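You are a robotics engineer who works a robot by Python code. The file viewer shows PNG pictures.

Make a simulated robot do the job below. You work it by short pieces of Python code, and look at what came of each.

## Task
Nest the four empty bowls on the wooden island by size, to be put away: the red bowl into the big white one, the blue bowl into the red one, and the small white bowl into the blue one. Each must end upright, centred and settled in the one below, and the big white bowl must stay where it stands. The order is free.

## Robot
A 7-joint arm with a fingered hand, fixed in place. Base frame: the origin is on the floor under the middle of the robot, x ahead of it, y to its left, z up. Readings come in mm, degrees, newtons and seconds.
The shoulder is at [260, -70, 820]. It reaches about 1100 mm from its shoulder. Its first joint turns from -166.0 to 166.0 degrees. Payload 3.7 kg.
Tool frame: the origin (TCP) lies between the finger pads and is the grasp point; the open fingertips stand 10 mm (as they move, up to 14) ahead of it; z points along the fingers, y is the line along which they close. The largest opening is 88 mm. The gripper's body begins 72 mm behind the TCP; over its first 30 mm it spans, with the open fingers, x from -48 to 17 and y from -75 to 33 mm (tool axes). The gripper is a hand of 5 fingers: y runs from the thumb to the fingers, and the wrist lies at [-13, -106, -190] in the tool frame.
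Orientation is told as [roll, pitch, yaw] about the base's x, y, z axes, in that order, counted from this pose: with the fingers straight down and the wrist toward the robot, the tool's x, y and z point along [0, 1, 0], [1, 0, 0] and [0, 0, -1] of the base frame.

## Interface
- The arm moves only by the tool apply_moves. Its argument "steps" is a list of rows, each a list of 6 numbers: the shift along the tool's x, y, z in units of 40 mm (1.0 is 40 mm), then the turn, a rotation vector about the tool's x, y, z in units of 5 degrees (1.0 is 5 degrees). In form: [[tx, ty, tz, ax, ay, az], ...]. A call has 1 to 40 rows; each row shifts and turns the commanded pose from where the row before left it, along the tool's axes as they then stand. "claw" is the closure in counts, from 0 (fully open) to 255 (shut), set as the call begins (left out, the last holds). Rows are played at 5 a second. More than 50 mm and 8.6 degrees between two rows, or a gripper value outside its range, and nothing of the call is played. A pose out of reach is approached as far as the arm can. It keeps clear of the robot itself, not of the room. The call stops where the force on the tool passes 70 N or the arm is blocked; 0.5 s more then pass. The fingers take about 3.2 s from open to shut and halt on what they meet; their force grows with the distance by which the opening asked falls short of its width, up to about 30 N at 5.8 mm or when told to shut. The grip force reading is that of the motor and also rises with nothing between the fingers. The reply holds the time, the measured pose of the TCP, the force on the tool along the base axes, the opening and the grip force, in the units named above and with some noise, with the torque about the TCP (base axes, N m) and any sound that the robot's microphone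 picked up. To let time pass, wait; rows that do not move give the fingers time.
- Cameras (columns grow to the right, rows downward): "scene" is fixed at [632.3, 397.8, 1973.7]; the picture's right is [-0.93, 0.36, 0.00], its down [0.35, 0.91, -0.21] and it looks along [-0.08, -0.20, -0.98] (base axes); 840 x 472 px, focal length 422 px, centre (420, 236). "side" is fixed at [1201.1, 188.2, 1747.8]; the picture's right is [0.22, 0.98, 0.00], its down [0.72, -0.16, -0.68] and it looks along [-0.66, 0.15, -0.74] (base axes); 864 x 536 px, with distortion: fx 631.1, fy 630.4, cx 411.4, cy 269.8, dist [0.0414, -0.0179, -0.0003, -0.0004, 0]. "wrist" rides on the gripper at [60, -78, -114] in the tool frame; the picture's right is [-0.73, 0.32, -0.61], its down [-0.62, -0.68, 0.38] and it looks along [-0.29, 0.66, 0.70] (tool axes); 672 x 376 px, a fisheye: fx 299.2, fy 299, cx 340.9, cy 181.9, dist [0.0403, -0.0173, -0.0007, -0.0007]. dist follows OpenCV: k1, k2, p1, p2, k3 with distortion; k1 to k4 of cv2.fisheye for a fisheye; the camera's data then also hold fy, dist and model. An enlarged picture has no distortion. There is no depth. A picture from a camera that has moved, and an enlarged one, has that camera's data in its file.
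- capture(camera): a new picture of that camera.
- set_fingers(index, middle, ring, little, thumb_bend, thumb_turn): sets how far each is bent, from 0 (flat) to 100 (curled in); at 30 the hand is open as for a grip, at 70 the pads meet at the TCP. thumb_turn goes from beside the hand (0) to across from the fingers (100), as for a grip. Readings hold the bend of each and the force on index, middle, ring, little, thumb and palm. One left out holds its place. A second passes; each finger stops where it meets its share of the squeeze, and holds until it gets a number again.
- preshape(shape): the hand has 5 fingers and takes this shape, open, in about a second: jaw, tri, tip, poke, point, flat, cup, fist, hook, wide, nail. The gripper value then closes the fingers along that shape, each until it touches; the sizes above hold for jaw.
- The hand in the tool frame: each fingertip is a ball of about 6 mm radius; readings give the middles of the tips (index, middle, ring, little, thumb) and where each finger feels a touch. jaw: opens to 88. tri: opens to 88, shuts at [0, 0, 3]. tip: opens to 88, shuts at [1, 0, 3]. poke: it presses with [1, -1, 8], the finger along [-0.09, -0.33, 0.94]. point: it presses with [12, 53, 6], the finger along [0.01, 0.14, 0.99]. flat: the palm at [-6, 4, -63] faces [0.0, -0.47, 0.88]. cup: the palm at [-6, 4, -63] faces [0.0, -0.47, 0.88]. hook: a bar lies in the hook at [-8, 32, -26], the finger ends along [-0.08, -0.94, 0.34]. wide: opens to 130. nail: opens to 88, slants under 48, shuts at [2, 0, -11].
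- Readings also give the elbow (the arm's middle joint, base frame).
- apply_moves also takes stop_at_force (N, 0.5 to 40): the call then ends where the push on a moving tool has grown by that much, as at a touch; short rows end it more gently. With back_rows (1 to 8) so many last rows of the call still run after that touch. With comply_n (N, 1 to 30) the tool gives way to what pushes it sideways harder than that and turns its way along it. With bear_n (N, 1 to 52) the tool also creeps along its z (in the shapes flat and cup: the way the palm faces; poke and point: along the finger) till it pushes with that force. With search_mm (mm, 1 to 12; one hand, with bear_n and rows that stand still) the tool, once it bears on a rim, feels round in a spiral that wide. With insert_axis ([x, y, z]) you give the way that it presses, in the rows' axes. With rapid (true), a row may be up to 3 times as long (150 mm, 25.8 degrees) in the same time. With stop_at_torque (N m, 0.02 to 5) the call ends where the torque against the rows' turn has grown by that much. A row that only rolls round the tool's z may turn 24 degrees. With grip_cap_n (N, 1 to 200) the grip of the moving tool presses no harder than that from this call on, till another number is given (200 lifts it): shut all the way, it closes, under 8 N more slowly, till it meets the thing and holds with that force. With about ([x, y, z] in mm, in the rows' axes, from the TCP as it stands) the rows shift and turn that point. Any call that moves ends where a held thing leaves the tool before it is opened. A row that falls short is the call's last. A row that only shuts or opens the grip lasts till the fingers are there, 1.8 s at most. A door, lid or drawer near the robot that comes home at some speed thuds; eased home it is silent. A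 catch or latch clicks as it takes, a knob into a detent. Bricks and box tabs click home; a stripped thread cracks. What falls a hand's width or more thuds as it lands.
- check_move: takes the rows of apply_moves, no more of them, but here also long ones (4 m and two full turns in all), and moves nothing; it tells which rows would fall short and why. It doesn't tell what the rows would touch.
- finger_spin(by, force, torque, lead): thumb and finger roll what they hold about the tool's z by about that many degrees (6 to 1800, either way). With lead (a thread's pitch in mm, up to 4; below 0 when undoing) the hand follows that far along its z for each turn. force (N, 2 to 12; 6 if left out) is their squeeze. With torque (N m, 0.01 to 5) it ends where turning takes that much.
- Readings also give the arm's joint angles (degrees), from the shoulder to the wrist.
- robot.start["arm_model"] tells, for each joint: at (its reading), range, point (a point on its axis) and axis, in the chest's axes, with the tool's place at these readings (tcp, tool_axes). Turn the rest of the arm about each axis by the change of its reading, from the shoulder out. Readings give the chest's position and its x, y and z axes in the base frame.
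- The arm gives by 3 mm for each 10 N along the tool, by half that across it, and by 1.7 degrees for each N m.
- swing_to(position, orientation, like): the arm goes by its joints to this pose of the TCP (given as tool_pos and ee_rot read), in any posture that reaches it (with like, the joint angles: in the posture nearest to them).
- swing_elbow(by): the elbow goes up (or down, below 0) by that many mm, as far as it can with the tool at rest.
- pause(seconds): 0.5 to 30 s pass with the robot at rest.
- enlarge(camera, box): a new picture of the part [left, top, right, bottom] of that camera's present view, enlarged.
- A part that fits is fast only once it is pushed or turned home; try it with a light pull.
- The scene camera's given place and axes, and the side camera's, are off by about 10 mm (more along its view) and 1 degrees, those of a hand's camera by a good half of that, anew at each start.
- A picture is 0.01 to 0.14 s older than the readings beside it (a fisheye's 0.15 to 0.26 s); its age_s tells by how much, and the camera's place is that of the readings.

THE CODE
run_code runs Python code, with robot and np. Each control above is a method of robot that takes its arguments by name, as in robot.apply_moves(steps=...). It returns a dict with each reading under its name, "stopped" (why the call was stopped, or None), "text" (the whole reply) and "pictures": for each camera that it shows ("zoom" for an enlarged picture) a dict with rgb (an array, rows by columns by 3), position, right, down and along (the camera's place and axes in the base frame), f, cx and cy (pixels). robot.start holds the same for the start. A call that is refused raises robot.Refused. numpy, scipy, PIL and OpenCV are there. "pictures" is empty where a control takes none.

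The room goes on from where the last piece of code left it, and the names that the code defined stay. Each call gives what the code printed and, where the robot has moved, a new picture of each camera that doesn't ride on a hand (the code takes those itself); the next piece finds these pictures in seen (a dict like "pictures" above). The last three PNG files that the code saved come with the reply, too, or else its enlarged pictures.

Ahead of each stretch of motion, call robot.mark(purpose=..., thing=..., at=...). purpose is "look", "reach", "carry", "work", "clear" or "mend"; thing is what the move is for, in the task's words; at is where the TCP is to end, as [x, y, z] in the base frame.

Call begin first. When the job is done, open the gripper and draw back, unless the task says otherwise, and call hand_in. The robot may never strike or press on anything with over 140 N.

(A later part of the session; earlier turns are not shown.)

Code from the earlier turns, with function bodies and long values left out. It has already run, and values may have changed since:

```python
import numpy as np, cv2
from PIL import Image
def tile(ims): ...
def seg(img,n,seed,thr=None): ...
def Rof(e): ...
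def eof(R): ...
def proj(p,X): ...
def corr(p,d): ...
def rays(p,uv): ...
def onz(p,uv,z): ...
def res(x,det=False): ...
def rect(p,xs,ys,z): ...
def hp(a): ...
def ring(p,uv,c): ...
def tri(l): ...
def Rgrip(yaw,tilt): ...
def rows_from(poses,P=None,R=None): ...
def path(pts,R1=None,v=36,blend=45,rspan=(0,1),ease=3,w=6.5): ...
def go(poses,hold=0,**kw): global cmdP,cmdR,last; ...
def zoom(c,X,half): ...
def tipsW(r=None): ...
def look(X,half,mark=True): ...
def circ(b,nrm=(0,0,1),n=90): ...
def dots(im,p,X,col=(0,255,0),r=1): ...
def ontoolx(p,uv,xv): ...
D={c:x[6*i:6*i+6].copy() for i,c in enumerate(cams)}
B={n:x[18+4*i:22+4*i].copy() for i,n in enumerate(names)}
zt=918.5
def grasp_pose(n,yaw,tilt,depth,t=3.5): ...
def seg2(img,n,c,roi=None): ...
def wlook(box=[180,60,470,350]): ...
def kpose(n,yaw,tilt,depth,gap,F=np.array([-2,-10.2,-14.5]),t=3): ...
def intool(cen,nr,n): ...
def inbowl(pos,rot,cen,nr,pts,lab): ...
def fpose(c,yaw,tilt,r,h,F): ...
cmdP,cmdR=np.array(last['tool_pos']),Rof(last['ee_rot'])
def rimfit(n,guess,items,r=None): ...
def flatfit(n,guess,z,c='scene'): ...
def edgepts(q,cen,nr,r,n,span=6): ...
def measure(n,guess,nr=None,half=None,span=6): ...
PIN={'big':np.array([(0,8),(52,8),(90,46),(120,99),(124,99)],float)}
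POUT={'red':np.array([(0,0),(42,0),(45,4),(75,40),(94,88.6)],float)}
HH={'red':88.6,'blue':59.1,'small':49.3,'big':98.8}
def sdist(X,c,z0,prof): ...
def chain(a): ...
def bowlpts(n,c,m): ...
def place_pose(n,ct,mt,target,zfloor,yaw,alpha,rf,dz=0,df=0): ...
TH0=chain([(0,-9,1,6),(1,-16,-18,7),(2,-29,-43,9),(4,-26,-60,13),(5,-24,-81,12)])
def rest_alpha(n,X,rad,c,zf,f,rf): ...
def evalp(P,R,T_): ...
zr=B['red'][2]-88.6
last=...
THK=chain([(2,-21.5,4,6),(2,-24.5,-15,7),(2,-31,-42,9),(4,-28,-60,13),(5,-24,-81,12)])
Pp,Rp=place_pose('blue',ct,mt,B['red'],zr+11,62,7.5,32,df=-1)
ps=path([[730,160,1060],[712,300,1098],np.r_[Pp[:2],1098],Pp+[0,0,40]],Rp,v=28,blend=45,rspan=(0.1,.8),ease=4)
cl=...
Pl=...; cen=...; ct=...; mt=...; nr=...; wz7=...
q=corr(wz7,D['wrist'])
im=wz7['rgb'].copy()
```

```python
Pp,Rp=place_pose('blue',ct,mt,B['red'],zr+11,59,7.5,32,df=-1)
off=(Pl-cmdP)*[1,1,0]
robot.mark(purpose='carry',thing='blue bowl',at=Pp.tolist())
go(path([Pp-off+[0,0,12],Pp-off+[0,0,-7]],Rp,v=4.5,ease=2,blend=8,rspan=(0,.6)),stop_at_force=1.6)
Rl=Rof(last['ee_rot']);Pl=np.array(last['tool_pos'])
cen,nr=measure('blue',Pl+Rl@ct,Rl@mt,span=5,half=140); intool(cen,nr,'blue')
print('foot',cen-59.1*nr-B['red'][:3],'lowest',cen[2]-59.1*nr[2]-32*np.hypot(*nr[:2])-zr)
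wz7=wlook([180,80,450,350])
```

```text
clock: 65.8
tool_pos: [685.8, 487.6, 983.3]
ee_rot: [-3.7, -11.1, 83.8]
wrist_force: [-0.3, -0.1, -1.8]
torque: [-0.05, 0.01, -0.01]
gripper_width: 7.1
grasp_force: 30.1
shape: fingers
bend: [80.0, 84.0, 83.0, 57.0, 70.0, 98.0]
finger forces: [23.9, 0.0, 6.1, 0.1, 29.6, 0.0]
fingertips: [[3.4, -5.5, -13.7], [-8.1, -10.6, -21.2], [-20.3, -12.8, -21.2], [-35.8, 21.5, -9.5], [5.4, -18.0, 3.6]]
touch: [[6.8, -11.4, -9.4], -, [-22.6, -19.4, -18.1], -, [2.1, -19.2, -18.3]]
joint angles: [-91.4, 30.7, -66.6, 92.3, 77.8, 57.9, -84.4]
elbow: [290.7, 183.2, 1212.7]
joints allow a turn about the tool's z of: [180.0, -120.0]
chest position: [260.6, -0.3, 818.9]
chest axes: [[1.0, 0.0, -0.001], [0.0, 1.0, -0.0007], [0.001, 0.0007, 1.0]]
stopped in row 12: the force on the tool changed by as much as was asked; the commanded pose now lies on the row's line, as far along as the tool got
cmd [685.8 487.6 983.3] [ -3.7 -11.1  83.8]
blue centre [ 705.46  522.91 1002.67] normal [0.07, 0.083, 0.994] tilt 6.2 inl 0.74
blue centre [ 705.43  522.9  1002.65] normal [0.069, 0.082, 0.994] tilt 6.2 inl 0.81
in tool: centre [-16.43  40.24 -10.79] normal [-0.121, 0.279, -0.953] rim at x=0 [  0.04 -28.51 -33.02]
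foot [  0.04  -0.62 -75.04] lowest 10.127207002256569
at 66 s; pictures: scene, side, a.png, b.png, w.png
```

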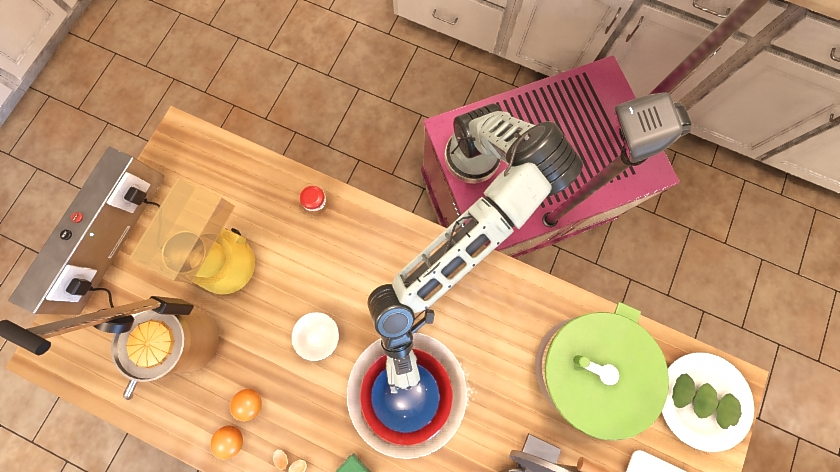

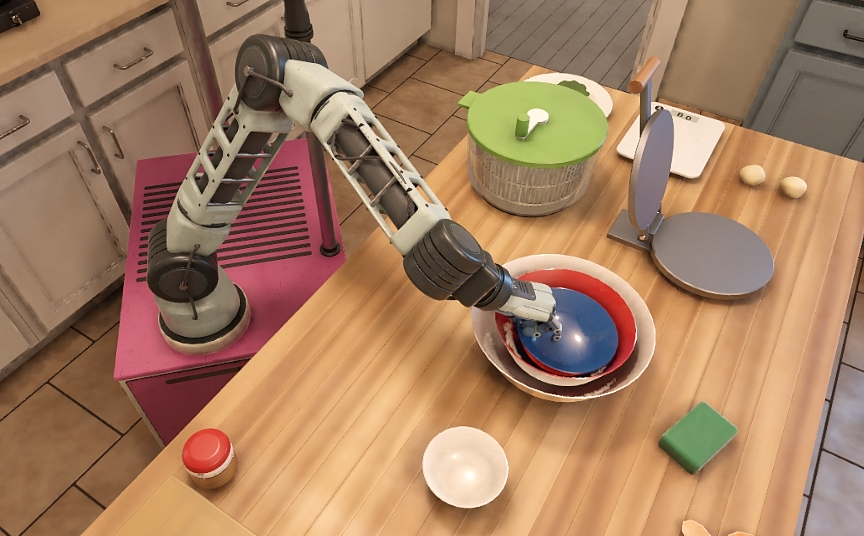

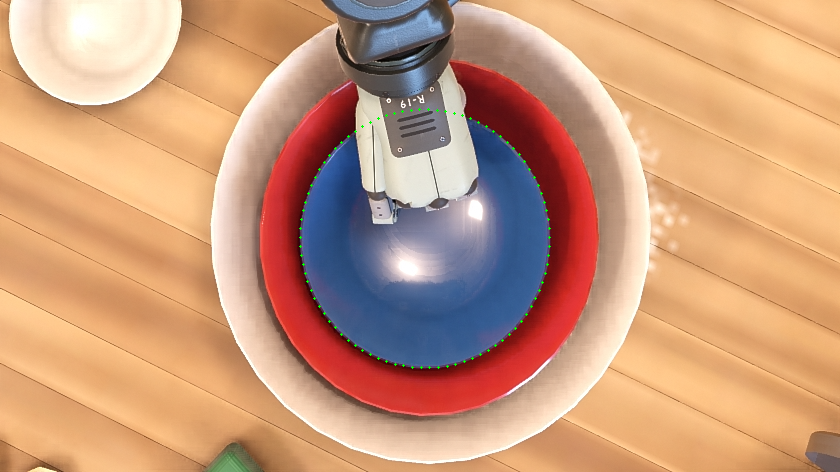

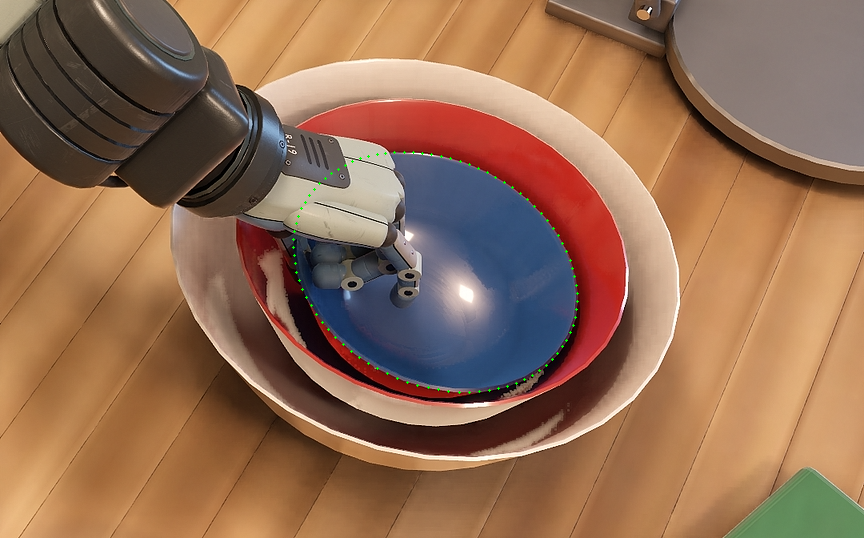

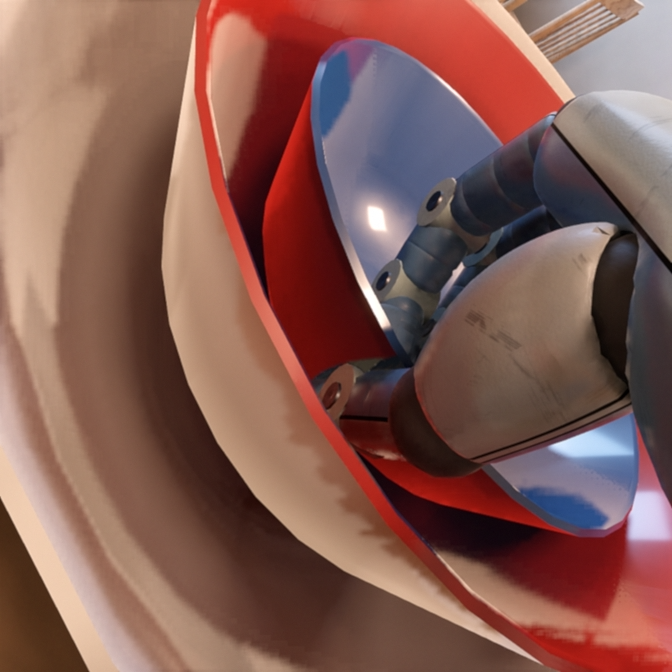

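```python
bias=np.array([1.5,3.5,0.])
fdir=np.r_[nr[:2],0]/np.hypot(*nr[:2]); cR=B['red'][:3]+bias
TH2=chain([(-1,-25,2,6),(0,-33.5,-20,7),(1,-37,-44.5,9),(4,-31,-61,13),(5,-24,-81,12)])
FI2=np.array([[3.8,-10.6,-12.2],[-8,-9,-15],[-21,-10,-16.]])
def evalp(P,R,T_,n='blue',o='red',zo=zr,zf=zr+10,rf=32,FI=FI2):
    X=P+T_[:,:3]@R.T;al,M,o_=rest_alpha(n,X,T_[:,3],cR,zf,fdir,rf)
    return round((sdist(X,cR,zo,PIN[o])-T_[:,3]).min(),1),al,round(sdist((P+FI@R.T-o_)@M,np.zeros(2),0,POUT[n]).min()-9,1)
print(evalp(cmdP,cmdR,THK),evalp(cmdP,cmdR,TH2))
Xt=cmdP+cmdR@np.array([0,-30,-20.]);fy=np.r_[cR[:2]-Xt[:2],0];fy/=np.linalg.norm(fy)
for tilt in (11,6):
    print('tilt',tilt)
    for dz in (0,5,10,20,30,45):
        print(dz,[(dr,)+tuple(float(v) for v in evalp(cmdP-fy*dr+[0,0,dz],Rof([-3.7,-tilt,83.8]),TH2)) for dr in (0,4,8,12,16,20,24)])
```

```text
(np.float64(3.8), np.float64(7.0), np.float64(-3.8)) (np.float64(-1.2), np.float64(4.75), np.float64(-0.9))
tilt 11
0 [(0, -1.1, 4.75, -0.9), (4, -4.8, 1.5, -0.1), (8, -8.3, 0.0, -1.6), (12, -12.0, 0.0, -5.2), (16, -15.6, 0.0, -8.8), (20, -18.9, 0.0, -7.7), (24, -21.6, 0.0, -6.9)]
5 [(0, 1.0, 6.25, -1.3), (4, -2.7, 3.0, -0.4), (8, -6.3, 0.0, 0.5), (12, -9.9, 0.0, -3.1), (16, -13.5, 0.0, -6.8), (20, -16.9, 0.0, -7.6), (24, -19.6, 0.0, -6.3)]
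10 [(0, 3.1, 7.5, -1.5), (4, -0.6, 4.5, -0.8), (8, -4.3, 1.5, 0.1), (12, -7.8, 0.0, -1.1), (16, -11.4, 0.0, -4.3), (20, -15.0, 0.0, -5.3), (24, -17.7, 0.0, -3.0)]
20 [(0, 7.2, 9.75, -2.2), (4, 3.6, 7.0, -1.6), (8, -0.1, 4.25, 0.0), (12, -3.7, 1.75, 2.8), (16, -7.3, 0.0, 4.9), (20, -10.0, 0.0, 4.6), (24, -13.2, 0.0, 5.4)]
30 [(0, 11.3, 0.0, 21.3), (4, 7.8, 0.0, 18.9), (8, 4.5, 0.0, 17.0), (12, 1.3, 0.0, 15.6), (16, -2.0, 0.0, 14.8), (20, -5.1, 0.0, 14.6), (24, -7.8, 0.0, 15.0)]
45 [(0, 19.6, 0.0, 34.0), (4, 16.4, 0.0, 32.4), (8, 13.1, 0.0, 31.1), (12, 9.9, 0.0, 30.2), (16, 6.6, 0.0, 29.7), (20, 3.4, 0.0, 29.6), (24, 0.1, 0.0, 29.9)]
tilt 6
0 [(0, 1.9, 5.0, -0.1), (4, -1.8, 1.75, 0.7), (8, -5.5, 0.0, -0.4), (12, -9.1, 0.0, -4.0), (16, -12.8, 0.0, -7.6), (20, -16.5, 0.0, -6.8), (24, -19.6, 0.0, -8.5)]
5 [(0, 3.9, 6.5, -0.5), (4, 0.2, 3.25, 0.4), (8, -3.5, 0.5, 0.9), (12, -7.2, 0.0, -1.9), (16, -10.8, 0.0, -5.5), (20, -14.5, 0.0, -8.8), (24, -17.6, 0.0, -5.7)]
10 [(0, 5.8, 7.75, -0.8), (4, 2.2, 4.75, -0.1), (8, -1.5, 2.0, 0.5), (12, -5.2, 0.0, 0.2), (16, -8.9, 0.0, -2.9), (20, -12.5, 0.0, -4.4), (24, -15.6, 0.0, -2.9)]
20 [(0, 9.8, 9.75, -1.1), (4, 6.1, 7.0, -0.4), (8, 2.4, 4.5, 0.9), (12, -1.3, 2.0, 3.6), (16, -4.9, 0.0, 6.1), (20, -8.0, 0.0, 5.6), (24, -11.1, 0.0, 6.2)]
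30 [(0, 13.9, 0.0, 22.6), (4, 10.6, 0.0, 20.3), (8, 7.0, 0.0, 18.3), (12, 3.6, 0.0, 16.9), (16, 0.2, 0.0, 15.9), (20, -3.3, 0.0, 15.6), (24, -6.6, 0.0, 15.9)]
45 [(0, 21.5, 0.0, 35.3), (4, 18.0, 0.0, 33.7), (8, 14.6, 0.0, 32.4), (12, 11.1, 0.0, 31.4), (16, 7.8, 0.0, 30.8), (20, 4.2, 0.0, 30.6), (24, 0.9, 0.0, 30.8)]
at 66 s; pictures: none, as the robot has not moved
```

```python
P0=cmdP.copy()
seq=[(.5,.5,9),(2,2,6.5),(4,5,4.5),(6.5,9,3),(9,15,3),(12,22,3),(15,30,3),(19,41,3),(23,55,4),(27,70,5),(30,81,6),(32,87,6)]
ps=[(P0-fy*a+[0,0,b],Rof([-3.7,-t,83.8])) for a,b,t in seq]
robot.mark(purpose='clear',thing='blue bowl',at=ps[-1][0].tolist())
last=robot.set_fingers(index=74,middle=75,ring=73,thumb_bend=59); print(last['text'])
if max(last['finger forces'])<4:
    go(ps)
    cen,nr=measure('blue',np.r_[B['red'][:2],1000],np.array([0,0,1.]),half=140,span=9)
    a=Image.open('a.png').copy();b=Image.open('b.png').copy()
    cR2,_=measure('red',B['red'][:3],np.array([0,0,1.]))
    a.save('a.png');b.save('b.png')
wz5=wlook([140,40,470,370])
```

```text
clock: 67.1
tool_pos: [684.3, 489.8, 983.0]
ee_rot: [-3.7, -11.1, 83.8]
wrist_force: [0.7, 2.7, 0.1]
mean force: [0.56, 1.3, 0.07]
torque: [-0.05, 0.01, 0.03]
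gripper_width: 22.1
grasp_force: 1.2
shape: fingers
bend: [74.0, 75.0, 74.0, 57.0, 41.0, 98.0]
finger forces: [0.0, 0.1, 0.0, 0.0, 2.5, 0.0]
fingertips: [[4.6, 1.4, -3.2], [-8.0, -1.6, -3.7], [-21.6, -1.6, -4.6], [-35.8, 21.5, -9.5], [4.3, -36.5, 2.5]]
touch: [-, -, -, -, [4.6, -49.5, -15.1]]
joint angles: [-91.5, 30.7, -66.6, 92.2, 77.7, 57.9, -84.3]
elbow: [293.3, 183.9, 1212.8]
chest position: [260.6, -0.3, 818.9]
chest axes: [[1.0, 0.0, -0.001], [0.0, 1.0, -0.0008], [0.001, 0.0008, 1.0]]
clock: 70.1
tool_pos: [675.5, 457.0, 1068.1]
ee_rot: [-3.5, -5.8, 83.9]
wrist_force: [0.0, -0.3, -0.1]
torque: [-0.01, 0.01, 0.0]
gripper_width: 39.6
grasp_force: 0.1
shape: fingers
bend: [74.0, 75.0, 73.0, 57.0, 0.0, 100.0]
finger forces: [0.0, 0.0, 0.0, 0.0, 0.0, 0.0]
fingertips: [[5.0, -1.2, -3.2], [-8.0, -1.6, -3.7], [-22.9, 0.4, -4.0], [-35.8, 21.5, -9.5], [7.7, -56.4, -4.1]]
joint angles: [-93.8, 27.4, -72.3, 83.7, 64.8, 66.4, -71.7]
elbow: [287.3, 159.5, 1225.8]
joints allow a turn about the tool's z of: [160.0, -80.0]
chest position: [260.5, -0.4, 818.9]
chest axes: [[1.0, 0.0001, -0.0009], [-0.0001, 1.0, -0.0005], [0.0009, 0.0005, 1.0]]
cmd [ 675.92  457.16 1070.3 ] [-3.7 -6.  83.8]
blue centre [706.25 521.39 999.69] normal [-0.015, -0.208, 0.978] tilt 12.0 inl 0.23
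blue centre [ 706.39  522.28 1000.76] normal [-0.013, -0.245, 0.969] tilt 14.2 inl 0.41
red centre [ 697.95  519.81 1016.79] normal [-0.039, -0.068, 0.997] tilt 4.5 inl 0.23
red centre [ 696.47  519.11 1016.1 ] normal [-0.048, -0.08, 0.996] tilt 5.3 inl 0.42
at 70 s; pictures: scene, side, a.png, b.png, w.png
```

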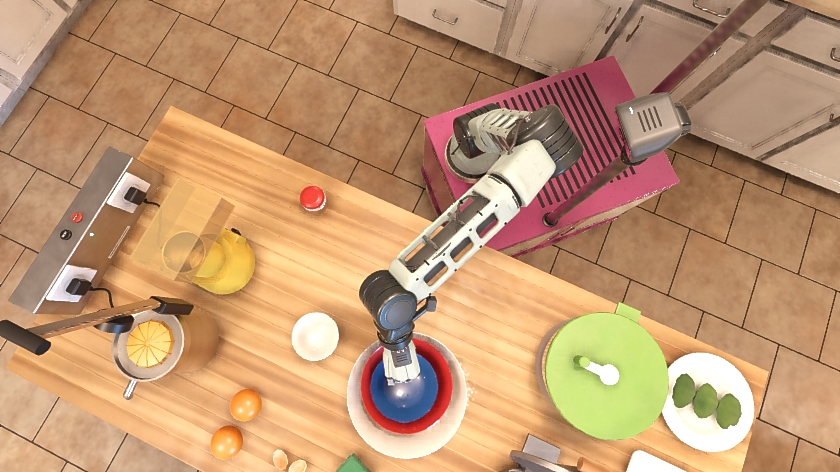

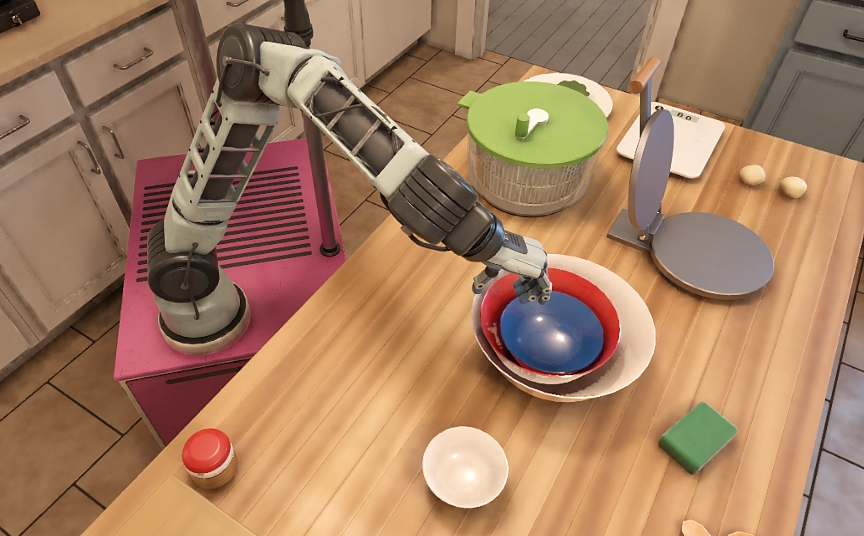

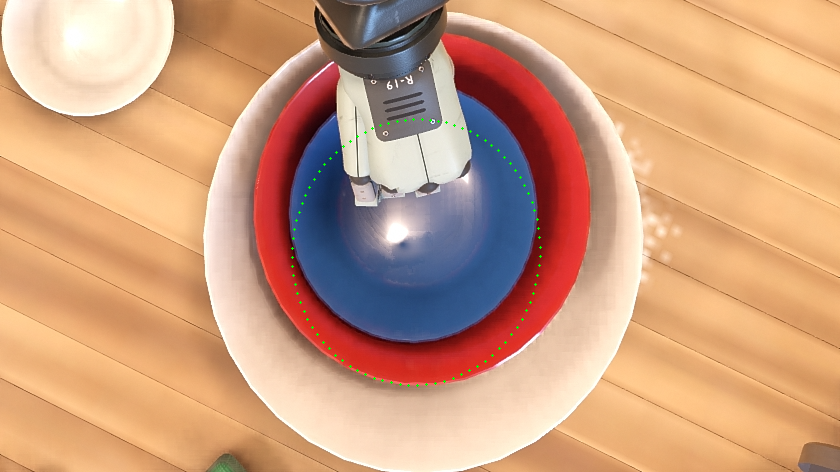

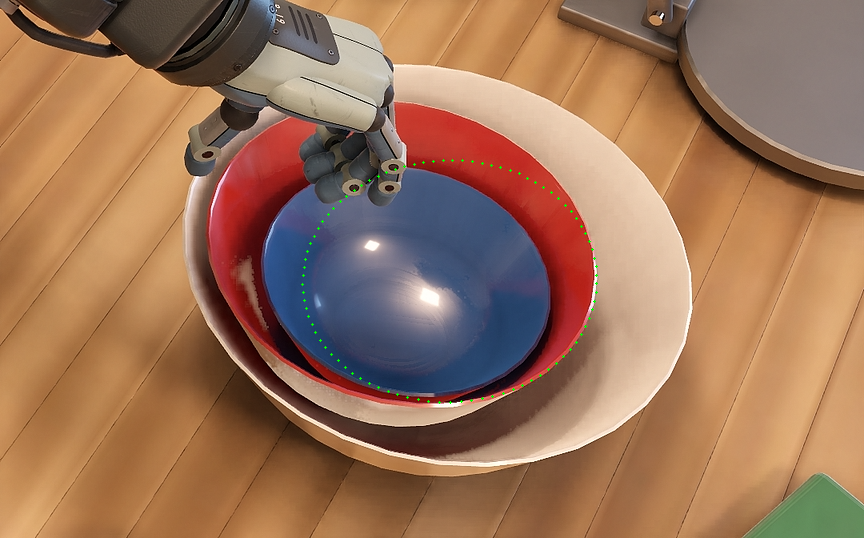

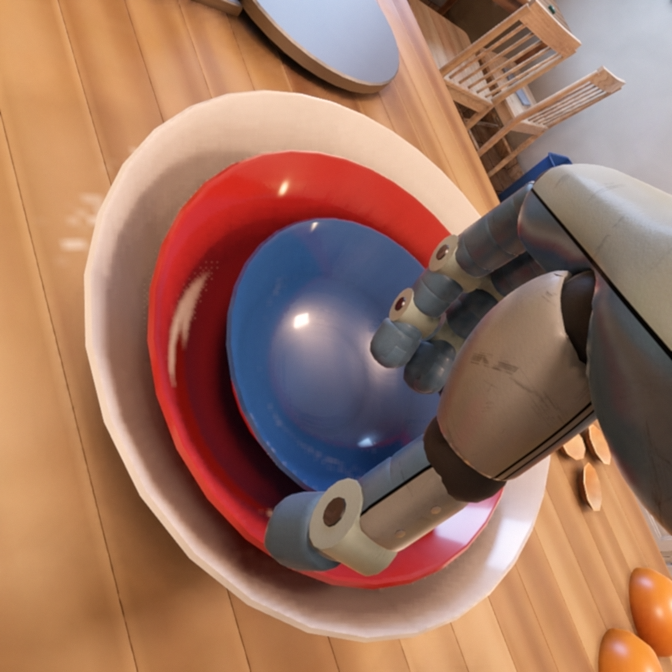

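```python
def three(g,half=145):
    out={}
    qs=[corr(zoom(c,B['big'][:3],half),D[c]) for c in ('scene','side')]
    ims=[q['rgb'].copy() for q in qs]
    import io,contextlib
    for n,(c0,m0) in g.items():
        cen,nr=np.array(c0,float),np.array(m0,float)
        for sp_ in (7,5,3):
            with contextlib.redirect_stdout(io.StringIO() if sp_>3 else __import__('sys').stdout):
                cen,nr=rimfit(n,cen,[(q,edgepts(q,cen,nr,B[n][3],n,sp_)) for q in qs])
        out[n]=(cen,nr)
        for q,im in zip(qs,ims): dots(im,q,circ(np.r_[cen,B[n][3]],nr))
        print('   foot',cen-HH[n]*nr-np.r_[B['big'][:2],zt])
    for im,fn in zip(ims,'ab'): Image.fromarray(im).save(fn+'.png')
    return out
S=three({'big':(B['big'][:3],[0,0,1]),'red':([694,493,1021],[0,-.05,1]),'blue':([698,495,1003],[0,-.05,1])})
```

```text
big centre [ 698.29  515.34 1019.02] normal [-0.009, 0.009, 1.0] tilt 0.7 inl 0.85
   foot [ 0.79 -0.92  1.73]
red centre [ 693.14  497.87 1019.97] normal [-0.018, -0.001, 1.0] tilt 1.0 inl 0.8
   foot [ -3.63 -17.44  12.89]
blue centre [700.7  501.9  999.53] normal [0.001, 0.001, 1.0] tilt 0.1 inl 0.91
   foot [  2.23 -13.59  21.93]
at 70 s; pictures: a.png, b.png
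```

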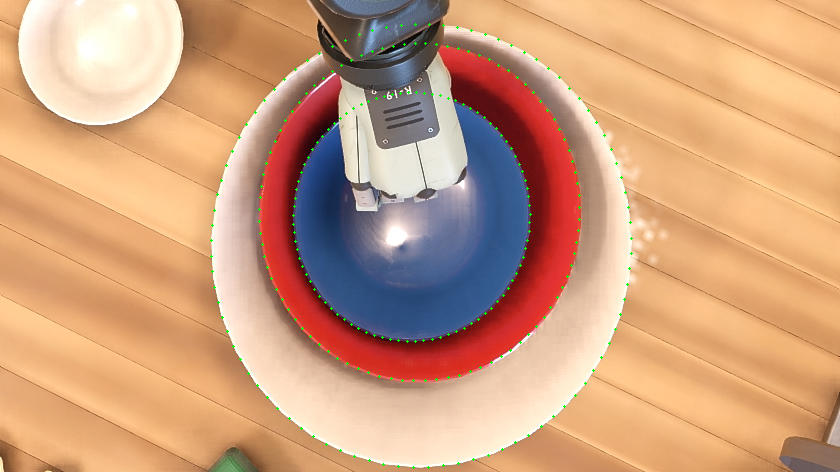

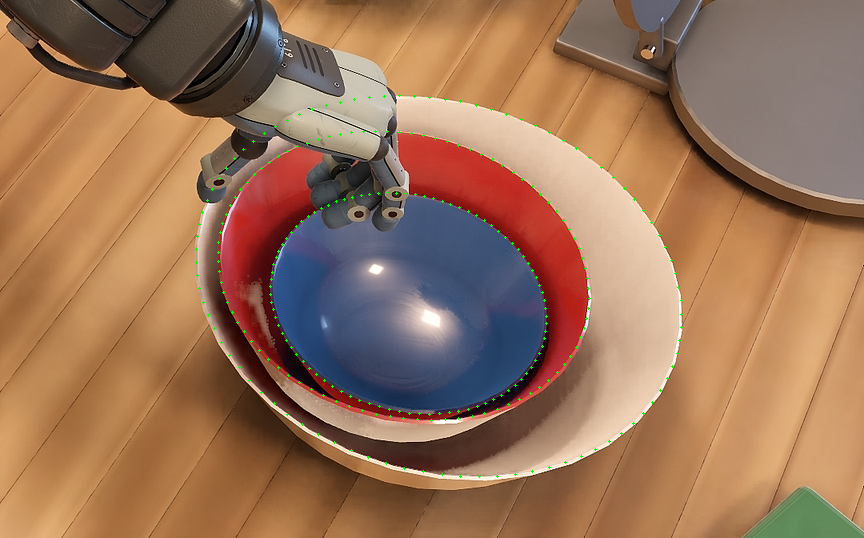

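```python
sp={c:corr(robot.start['pictures'][c],D[c]) for c in ('scene','side')}
print('press',onz(sp['side'],[[652,250],[712,295],[630,235]],935))
TC=np.array([0,-53,0.]); Rm=Rgrip(84,30)
cRed=np.array([693.9,497.9,0])+bias; u=np.r_[cRed[:2]-(S['blue'][0]+bias)[:2],0];du=np.linalg.norm(u);u/=du;print(u,du)
Tb=lambda r,z:cRed+u*r+[0,0,z]-Rm@TC
robot.mark(purpose='mend',thing='blue bowl',at=Tb(57,992).tolist())
go(path([Tb(48,1030),Tb(42,993)],Rm,v=14,blend=20,rspan=(0,.8),ease=2,w=5),claw=0)
if max(last['finger forces'])<1 and abs(last['fingertips'][4][1]+50)<4:
    off=np.array(last['tool_pos'])-cmdP
    go(path([Tb(56,991.5)-off],v=3.5,ease=2),stop_at_force=4)
    S=three({'big':S['big'],'red':S['red'],'blue':(S['blue'][0]+u*6,[0,0,1])})
wz5=wlook([140,40,470,370])
```

```text
press [[533.22 763.79 935.  ]
 [648.96 812.91 935.  ]
 [490.39 742.45 935.  ]]
[-0.86 -0.51  0.  ] 7.88409169414288
clock: 72.2
tool_pos: [662.8, 526.4, 1018.2]
ee_rot: [-0.2, -29.7, 84.2]
wrist_force: [0.4, 0.4, -0.5]
torque: [0.0, -0.02, 0.02]
gripper_width: 81.7
grasp_force: 0.1
shape: jaw
bend: [30.0, 30.0, 30.0, 30.0, 36.0, 97.0]
finger forces: [0.0, 0.0, 0.1, 0.0, 0.0, 0.0]
fingertips: [[6.1, 49.6, 2.7], [-8.7, 50.2, 3.3], [-22.8, 49.7, -0.5], [-36.4, 48.1, -15.6], [-0.2, -50.2, 1.0]]
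joint angles: [-90.3, 26.4, -60.5, 96.7, 98.3, 55.6, -97.6]
elbow: [298.5, 154.7, 1228.7]
joints allow a turn about the tool's z of: [60.0, -120.0]
chest position: [260.6, -0.4, 818.9]
chest axes: [[1.0, 0.0, -0.0009], [0.0, 1.0, -0.0006], [0.0009, 0.0006, 1.0]]
cmd [ 664.    525.75 1019.5 ] [  0. -30.  84.]
clock: 74.0
tool_pos: [651.6, 519.3, 1019.4]
ee_rot: [-0.2, -29.7, 84.3]
wrist_force: [0.7, 0.6, 1.4]
torque: [0.0, -0.04, 0.0]
gripper_width: 82.9
grasp_force: 0.0
shape: jaw
bend: [30.0, 30.0, 30.0, 30.0, 33.0, 98.0]
finger forces: [0.0, 0.0, 0.1, 0.0, 1.0, 0.0]
fingertips: [[6.1, 49.6, 2.7], [-8.7, 50.2, 3.3], [-22.8, 49.7, -0.5], [-36.4, 48.1, -15.6], [-1.3, -49.5, 0.9]]
touch: [-, -, -, -, [2.0, -57.0, 6.0]]
joint angles: [-92.1, 24.5, -60.8, 98.7, 97.7, 54.2, -98.4]
elbow: [290.3, 141.2, 1238.1]
joints allow a turn about the tool's z of: [60.0, -120.0]
chest position: [260.6, -0.4, 818.9]
chest axes: [[1.0, 0.0, -0.0009], [0.0, 1.0, -0.0006], [0.0009, 0.0006, 1.0]]
cmd [ 653.13  518.   1019.3 ] [  0. -30.  84.]
big centre [ 698.31  515.34 1019.05] normal [-0.008, 0.009, 1.0] tilt 0.7 inl 0.85
   foot [ 0.76 -1.    1.75]
red centre [ 693.2   497.97 1019.11] normal [-0.029, -0.011, 1.0] tilt 1.8 inl 0.68
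   foot [ -2.61 -16.42  12.05]
blue centre [696.53 499.68 999.36] normal [-0.003, -0.001, 1.0] tilt 0.2 inl 0.79
   foot [ -1.69 -15.67  21.76]
at 74 s; pictures: scene, side, a.png, b.png, w.png
```

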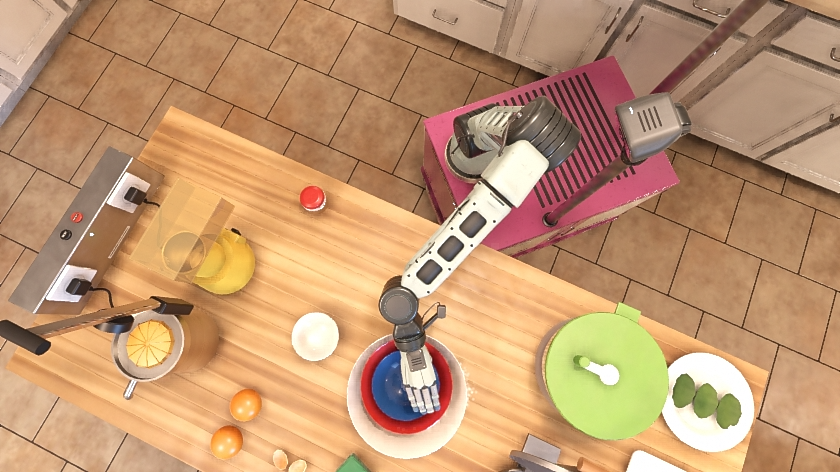

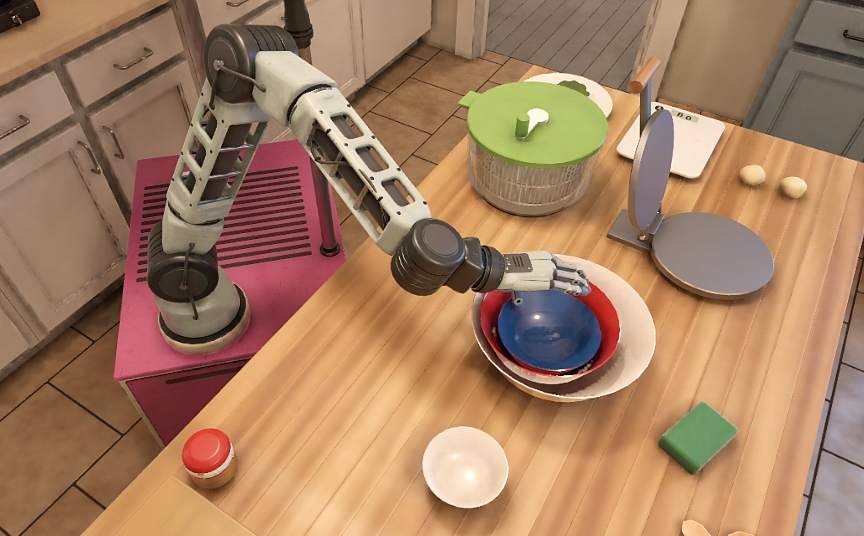

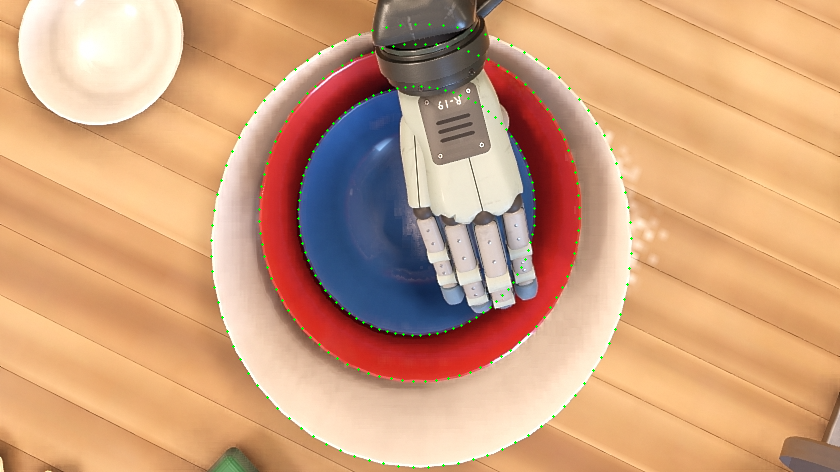

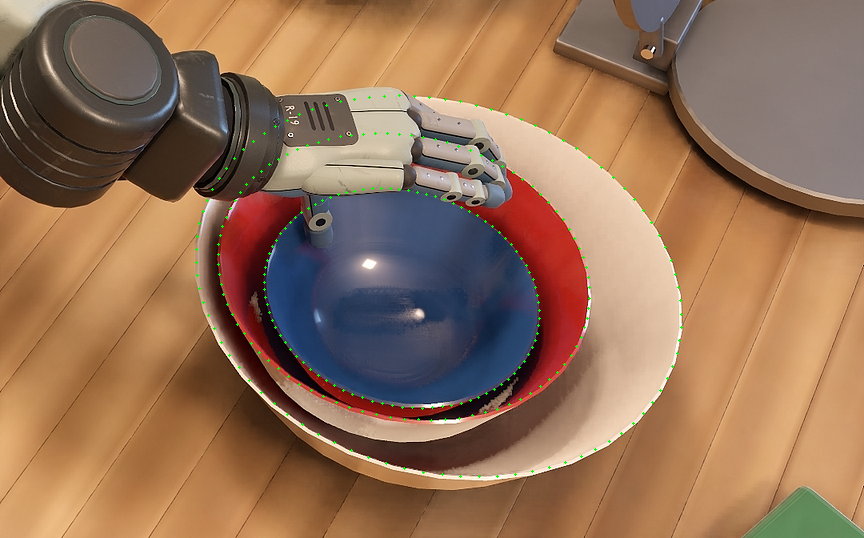

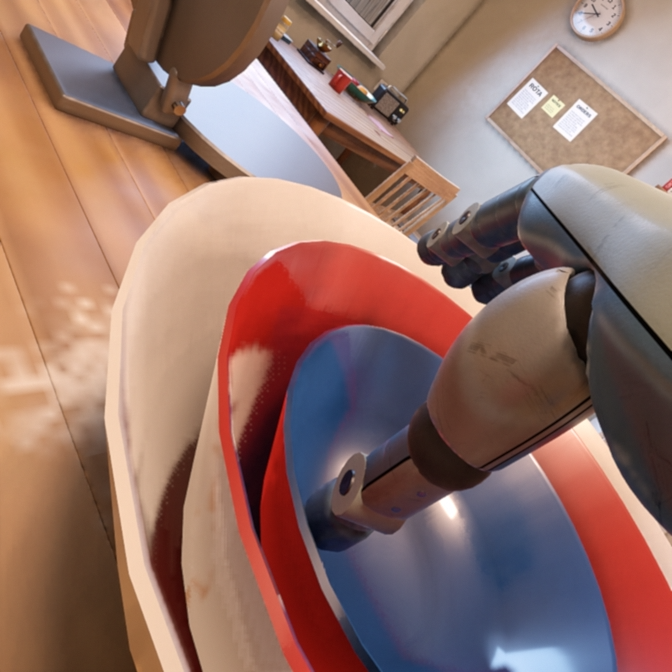

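```python
cBig=np.r_[S['big'][0][:2],0]+bias; v_=cBig-cRed; dv=np.linalg.norm(v_); v_/=dv; print(v_,dv)
Tr=lambda r,z:cRed+v_*r+[0,0,z]-Rm@TC
robot.mark(purpose='mend',thing='red bowl',at=Tr(81+dv,1012).tolist())
go(path([Tb(30,1008),Tr(30,1014),Tr(74,1012.5)],v=22,blend=25,ease=2))
if max(last['finger forces'])<1:
    off=np.array(last['tool_pos'])-cmdP
    go(path([Tr(81+dv,1012)-off],v=4,ease=2),stop_at_force=7)
    S=three({'big':S['big'],'red':(S['red'][0]+v_*16,[0,0,1]),'blue':(S['blue'][0]+v_*16,[0,0,1])})
wz5=wlook([140,40,470,370])
```

```text
[0.25 0.97 0.  ] 17.986244375532518
clock: 75.9
tool_pos: [718.0, 618.5, 1035.6]
ee_rot: [-0.1, -29.6, 84.2]
wrist_force: [0.3, 0.6, -1.1]
torque: [0.01, 0.01, -0.01]
gripper_width: 82.8
grasp_force: 0.1
shape: jaw
bend: [30.0, 30.0, 30.0, 30.0, 34.0, 97.0]
finger forces: [0.0, 0.0, 0.1, 0.0, 0.1, 0.0]
fingertips: [[6.1, 49.6, 2.7], [-8.7, 50.2, 3.3], [-22.8, 49.7, -0.5], [-36.4, 48.1, -15.6], [-0.1, -50.1, 0.9]]
joint angles: [-80.4, 39.1, -56.9, 74.8, 99.2, 58.1, -84.2]
elbow: [345.3, 230.3, 1170.1]
joints allow a turn about the tool's z of: [140.0, -80.0]
chest position: [260.6, -0.3, 818.9]
chest axes: [[1.0, -0.0001, -0.001], [0.0001, 1.0, -0.0008], [0.001, 0.0008, 1.0]]
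cmd [ 718.35  618.79 1039.  ] [  0. -30.  84.]
clock: 78.0
tool_pos: [723.6, 643.0, 1039.8]
ee_rot: [-0.1, -29.5, 84.2]
wrist_force: [-1.2, -2.2, -0.6]
torque: [-0.06, 0.01, -0.02]
gripper_width: 82.6
grasp_force: 0.1
shape: jaw
bend: [30.0, 30.0, 30.0, 30.0, 34.0, 97.0]
finger forces: [0.0, 0.0, 0.0, 0.0, 2.0, 0.0]
fingertips: [[6.1, 49.6, 2.7], [-8.7, 50.2, 3.3], [-22.8, 49.7, -0.5], [-36.4, 48.1, -15.6], [-0.2, -50.5, 0.6]]
touch: [-, -, -, -, [-0.7, -48.0, 5.1]]
joint angles: [-78.5, 41.6, -55.8, 69.1, 98.6, 57.5, -80.3]
elbow: [357.2, 243.1, 1153.1]
joints allow a turn about the tool's z of: [130.0, -60.0]
chest position: [260.6, -0.3, 818.9]
chest axes: [[1.0, 0.0, -0.001], [0.0, 1.0, -0.0008], [0.001, 0.0008, 1.0]]
cmd [ 724.83  643.3  1041.9 ] [  0. -30.  84.]
big centre [ 698.59  515.16 1017.8 ] normal [-0.002, -0.007, 1.0] tilt 0.4 inl 0.77
   foot [0.43 0.41 0.5 ]
red centre [ 695.21  507.07 1023.47] normal [0.017, -0.048, 0.999] tilt 2.9 inl 0.59
   foot [-4.7  -4.05 16.49]
blue centre [697.86 509.08 999.5 ] normal [0.009, 0.006, 1.0] tilt 0.6 inl 0.73
   foot [-1.02 -6.69 21.9 ]
at 78 s; pictures: scene, side, a.png, b.png, w.png
```

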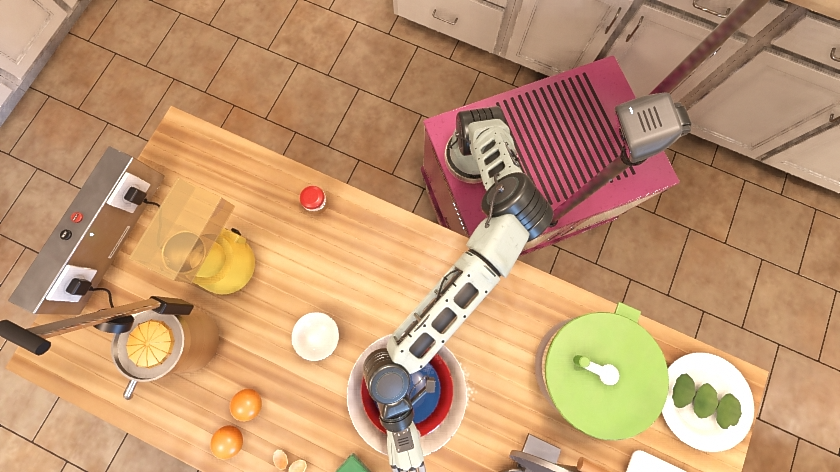

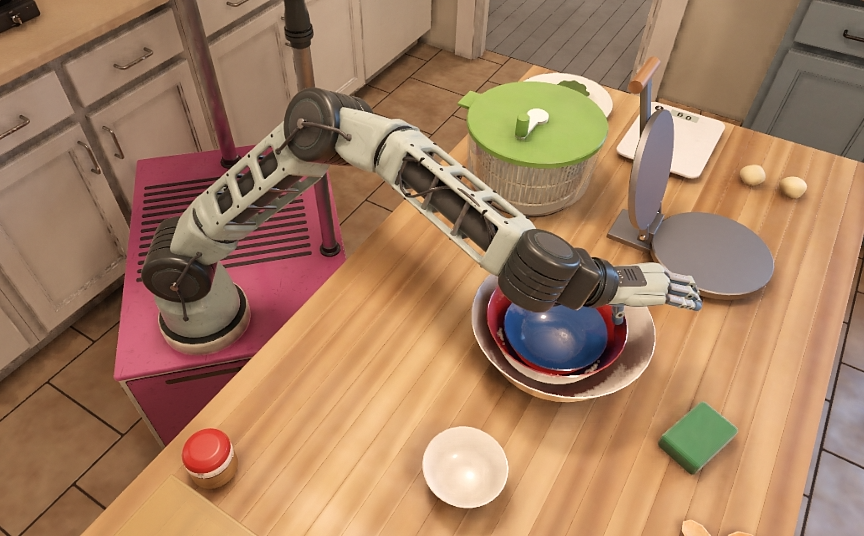

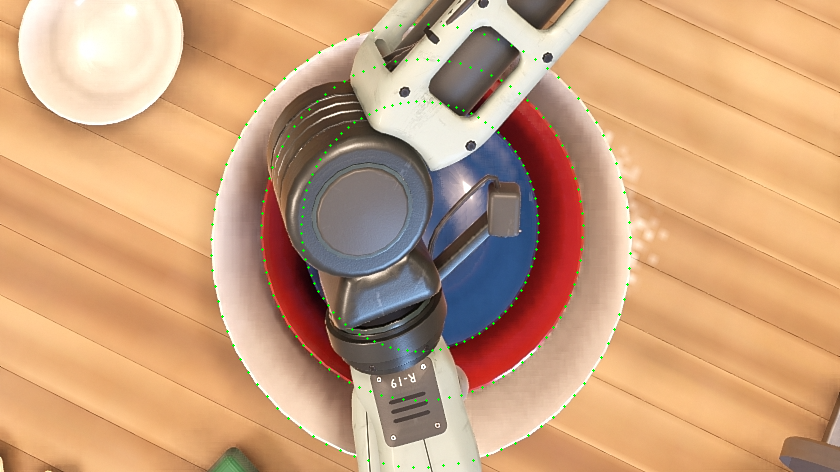

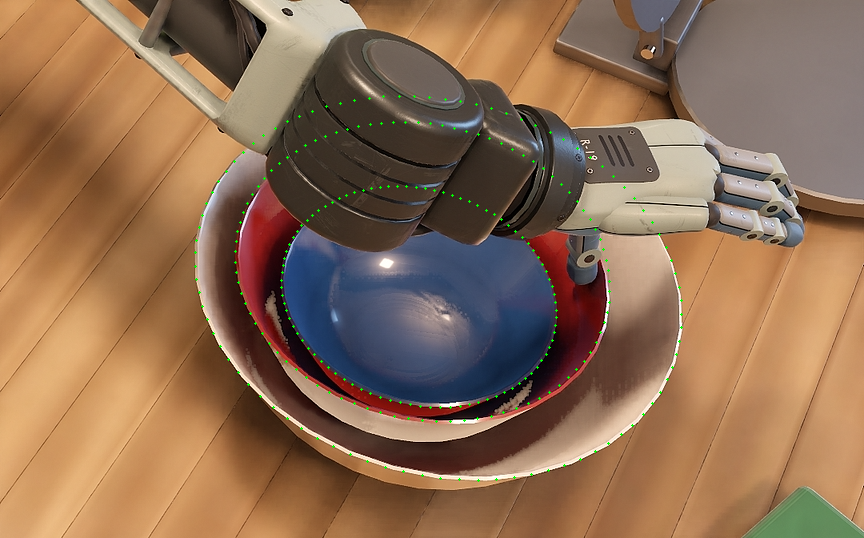

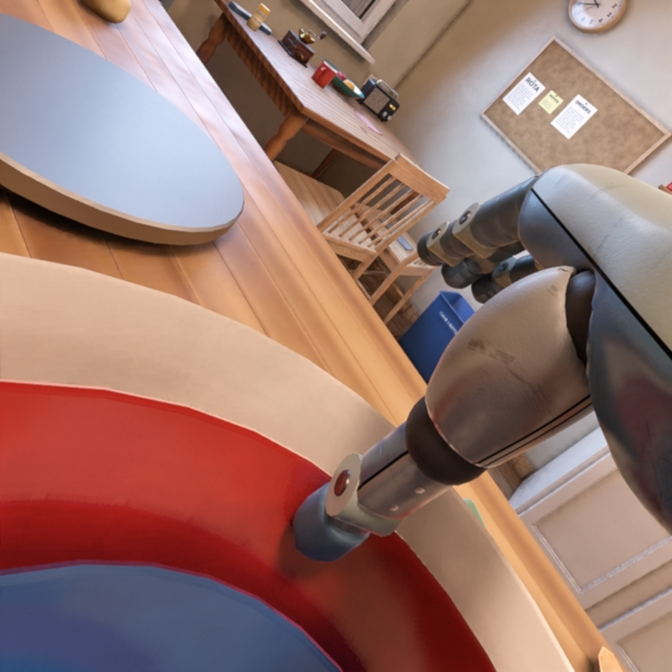

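```python
robot.mark(purpose='mend',thing='red bowl',at=(cmdP+[2.6,7.4,0]).tolist())
go(path([cmdP+[2.6,7.4,0]],v=4,ease=2),stop_at_force=7)
S=three({'big':S['big'],'red':([697.3,514.5,1019],[0,0,1]),'blue':(S['blue'][0]+v_*7.5,[0,0,1])})
```

```text
clock: 79.1
tool_pos: [728.3, 650.6, 1040.4]
ee_rot: [-0.1, -29.5, 84.2]
wrist_force: [-1.2, -1.8, 0.4]
torque: [-0.07, 0.01, 0.01]
gripper_width: 82.9
grasp_force: 0.0
shape: jaw
bend: [30.0, 30.0, 30.0, 30.0, 34.0, 97.0]
finger forces: [0.0, 0.1, 0.0, 0.0, 2.3, 0.0]
fingertips: [[6.1, 49.6, 2.7], [-8.7, 50.2, 3.3], [-22.8, 49.7, -0.5], [-36.4, 48.1, -15.6], [-0.8, -49.6, 1.2]]
touch: [-, -, -, -, [-2.1, -46.9, 4.4]]
joint angles: [-77.7, 42.5, -55.5, 67.2, 98.4, 57.4, -79.1]
elbow: [366.2, 250.9, 1149.8]
joints allow a turn about the tool's z of: [120.0, -60.0]
chest position: [260.6, -0.3, 818.9]
chest axes: [[1.0, 0.0, -0.001], [0.0, 1.0, -0.0008], [0.001, 0.0008, 1.0]]
cmd [ 727.43  650.7  1041.9 ] [  0. -30.  84.]
big centre [ 698.63  515.15 1017.75] normal [-0.002, -0.006, 1.0] tilt 0.3 inl 0.8
   foot [0.49 0.3  0.46]
red centre [ 695.78  517.05 1014.4 ] normal [-0.02, 0.008, 1.0] tilt 1.2 inl 0.57
   foot [-0.86  0.9   7.32]
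blue centre [699.26 517.4  999.19] normal [0.001, 0.005, 1.0] tilt 0.3 inl 0.75
   foot [ 0.82  1.69 21.59]
at 79 s; pictures: scene, side, a.png, b.png
```

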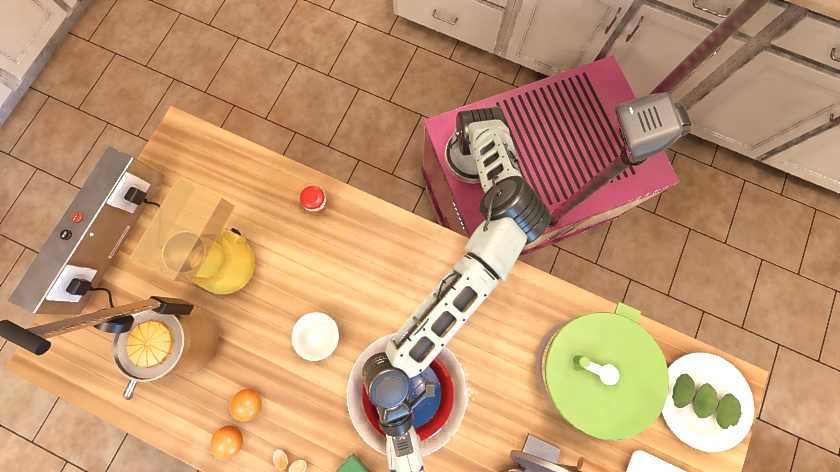

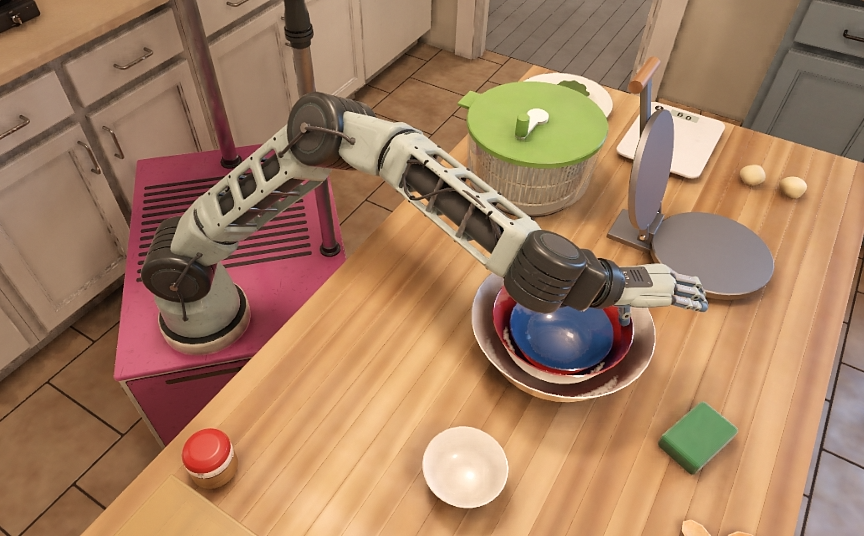

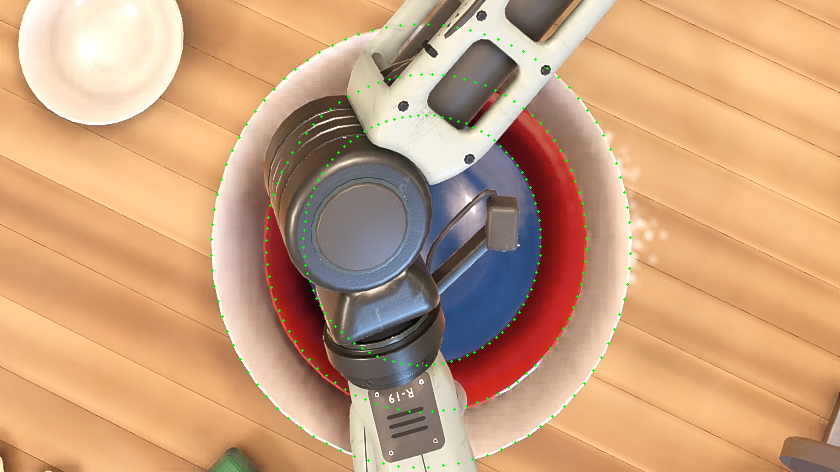

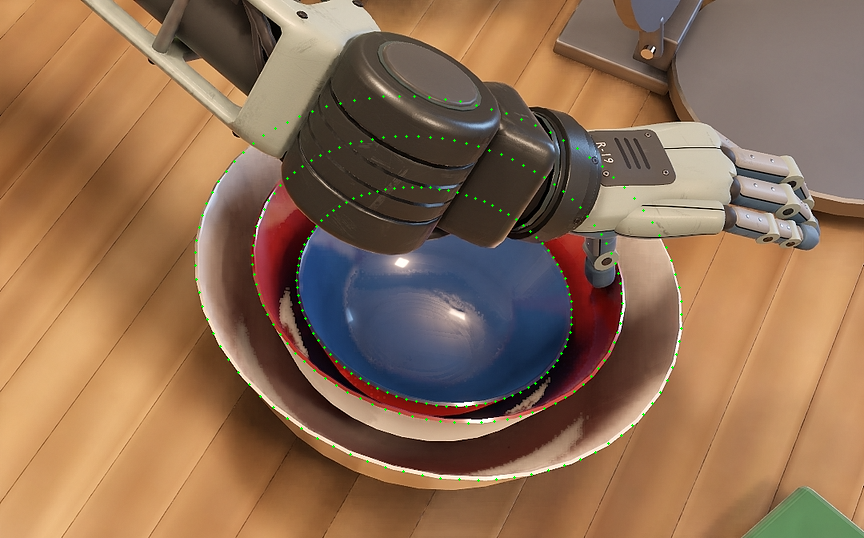

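```python
B['red'][:3]=[696.8,516,1019]; B['blue'][:3]=[699.3,517.4,999.5]; zb=999.5-59.1
PIN['blue']=np.array([(0,7.5),(31,7.5),(53,28),(68.5,59.1),(72,59.1)],float)
POUT['small']=np.array([(0,0),(22,0),(25,2),(41,21),(51.5,49.3)],float)
for h_ in (-13,-18):
  for lean in (-6,0,8,16):
    P,R=fpose(B['small'],80,22+lean,50.5+.4*h_,h_,[0,0,2]);c_=R.T@(B['small'][:3]-P);m_=R.T@np.array([0,0,1.])
    o=[]
    for al in (4,8,12,16,20):
        P,R=place_pose('small',c_,m_,B['blue'],zb+7.5,80,al,22)
        bp=bowlpts('small',P+R@c_,R@m_);bp=bp[bp[:,2]>zb+20];X=P+TH0[:,:3]@R.T
        o.append((al,float((sdist(X,B['blue'],zb,PIN['blue'])-TH0[:,3]).min().round(1)),float((sdist(X,B['red'],zr,PIN['red'])-TH0[:,3]).min().round(1)),float(sdist(bp,B['blue'],zb,PIN['blue']).min().round(1))))
    print(h_,lean,o)
cs,ns=measure('small',B['small'][:3],np.array([0,0,1.]))
```

```text
-13 -6 [(4, 1.2, 5.8, 6.3), (8, 7.6, 14.5, 4.6), (12, 13.8, 23.4, 2.4), (16, 19.3, 31.9, -1.4), (20, 24.7, 39.7, -5.1)]
-13 0 [(4, -1.4, 0.5, 6.3), (8, 5.5, 8.9, 4.6), (12, 12.0, 17.9, 2.4), (16, 18.3, 26.9, -1.4), (20, 24.2, 35.5, -5.1)]
-13 8 [(4, -4.4, -6.3, 6.3), (8, 2.1, 1.8, 4.6), (12, 9.1, 10.4, 2.4), (16, 15.8, 19.4, -1.4), (20, 22.4, 28.5, -5.1)]
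-13 16 [(4, -7.1, -13.3, 6.3), (8, -1.3, -4.9, 4.6), (12, 5.6, 3.4, 2.4), (16, 12.7, 12.1, -1.4), (20, 19.7, 21.1, -5.1)]
-18 -6 [(4, -1.1, 5.1, 6.3), (8, 6.0, 12.7, 4.6), (12, 12.3, 21.0, 2.4), (16, 17.4, 29.6, -1.4), (20, 22.5, 37.7, -5.1)]
-18 0 [(4, -4.3, -0.0, 6.3), (8, 2.8, 7.5, 4.6), (12, 9.8, 15.5, 2.4), (16, 16.2, 24.0, -1.4), (20, 21.9, 32.7, -5.1)]
-18 8 [(4, -8.2, -7.4, 6.3), (8, -1.5, 0.7, 4.6), (12, 5.7, 8.4, 2.4), (16, 12.9, 16.6, -1.4), (20, 19.6, 25.2, -5.1)]
-18 16 [(4, -11.5, -14.7, 6.3), (8, -5.6, -6.7, 4.6), (12, 1.4, 1.7, 2.4), (16, 8.6, 9.7, -1.4), (20, 15.8, 17.9, -5.1)]
small centre [858.96 330.47 968.3 ] normal [0.003, -0.003, 1.0] tilt 0.2 inl 1.0
small centre [858.97 330.49 968.31] normal [0.003, -0.002, 1.0] tilt 0.2 inl 1.0
at 79 s; pictures: a.png, b.png
```

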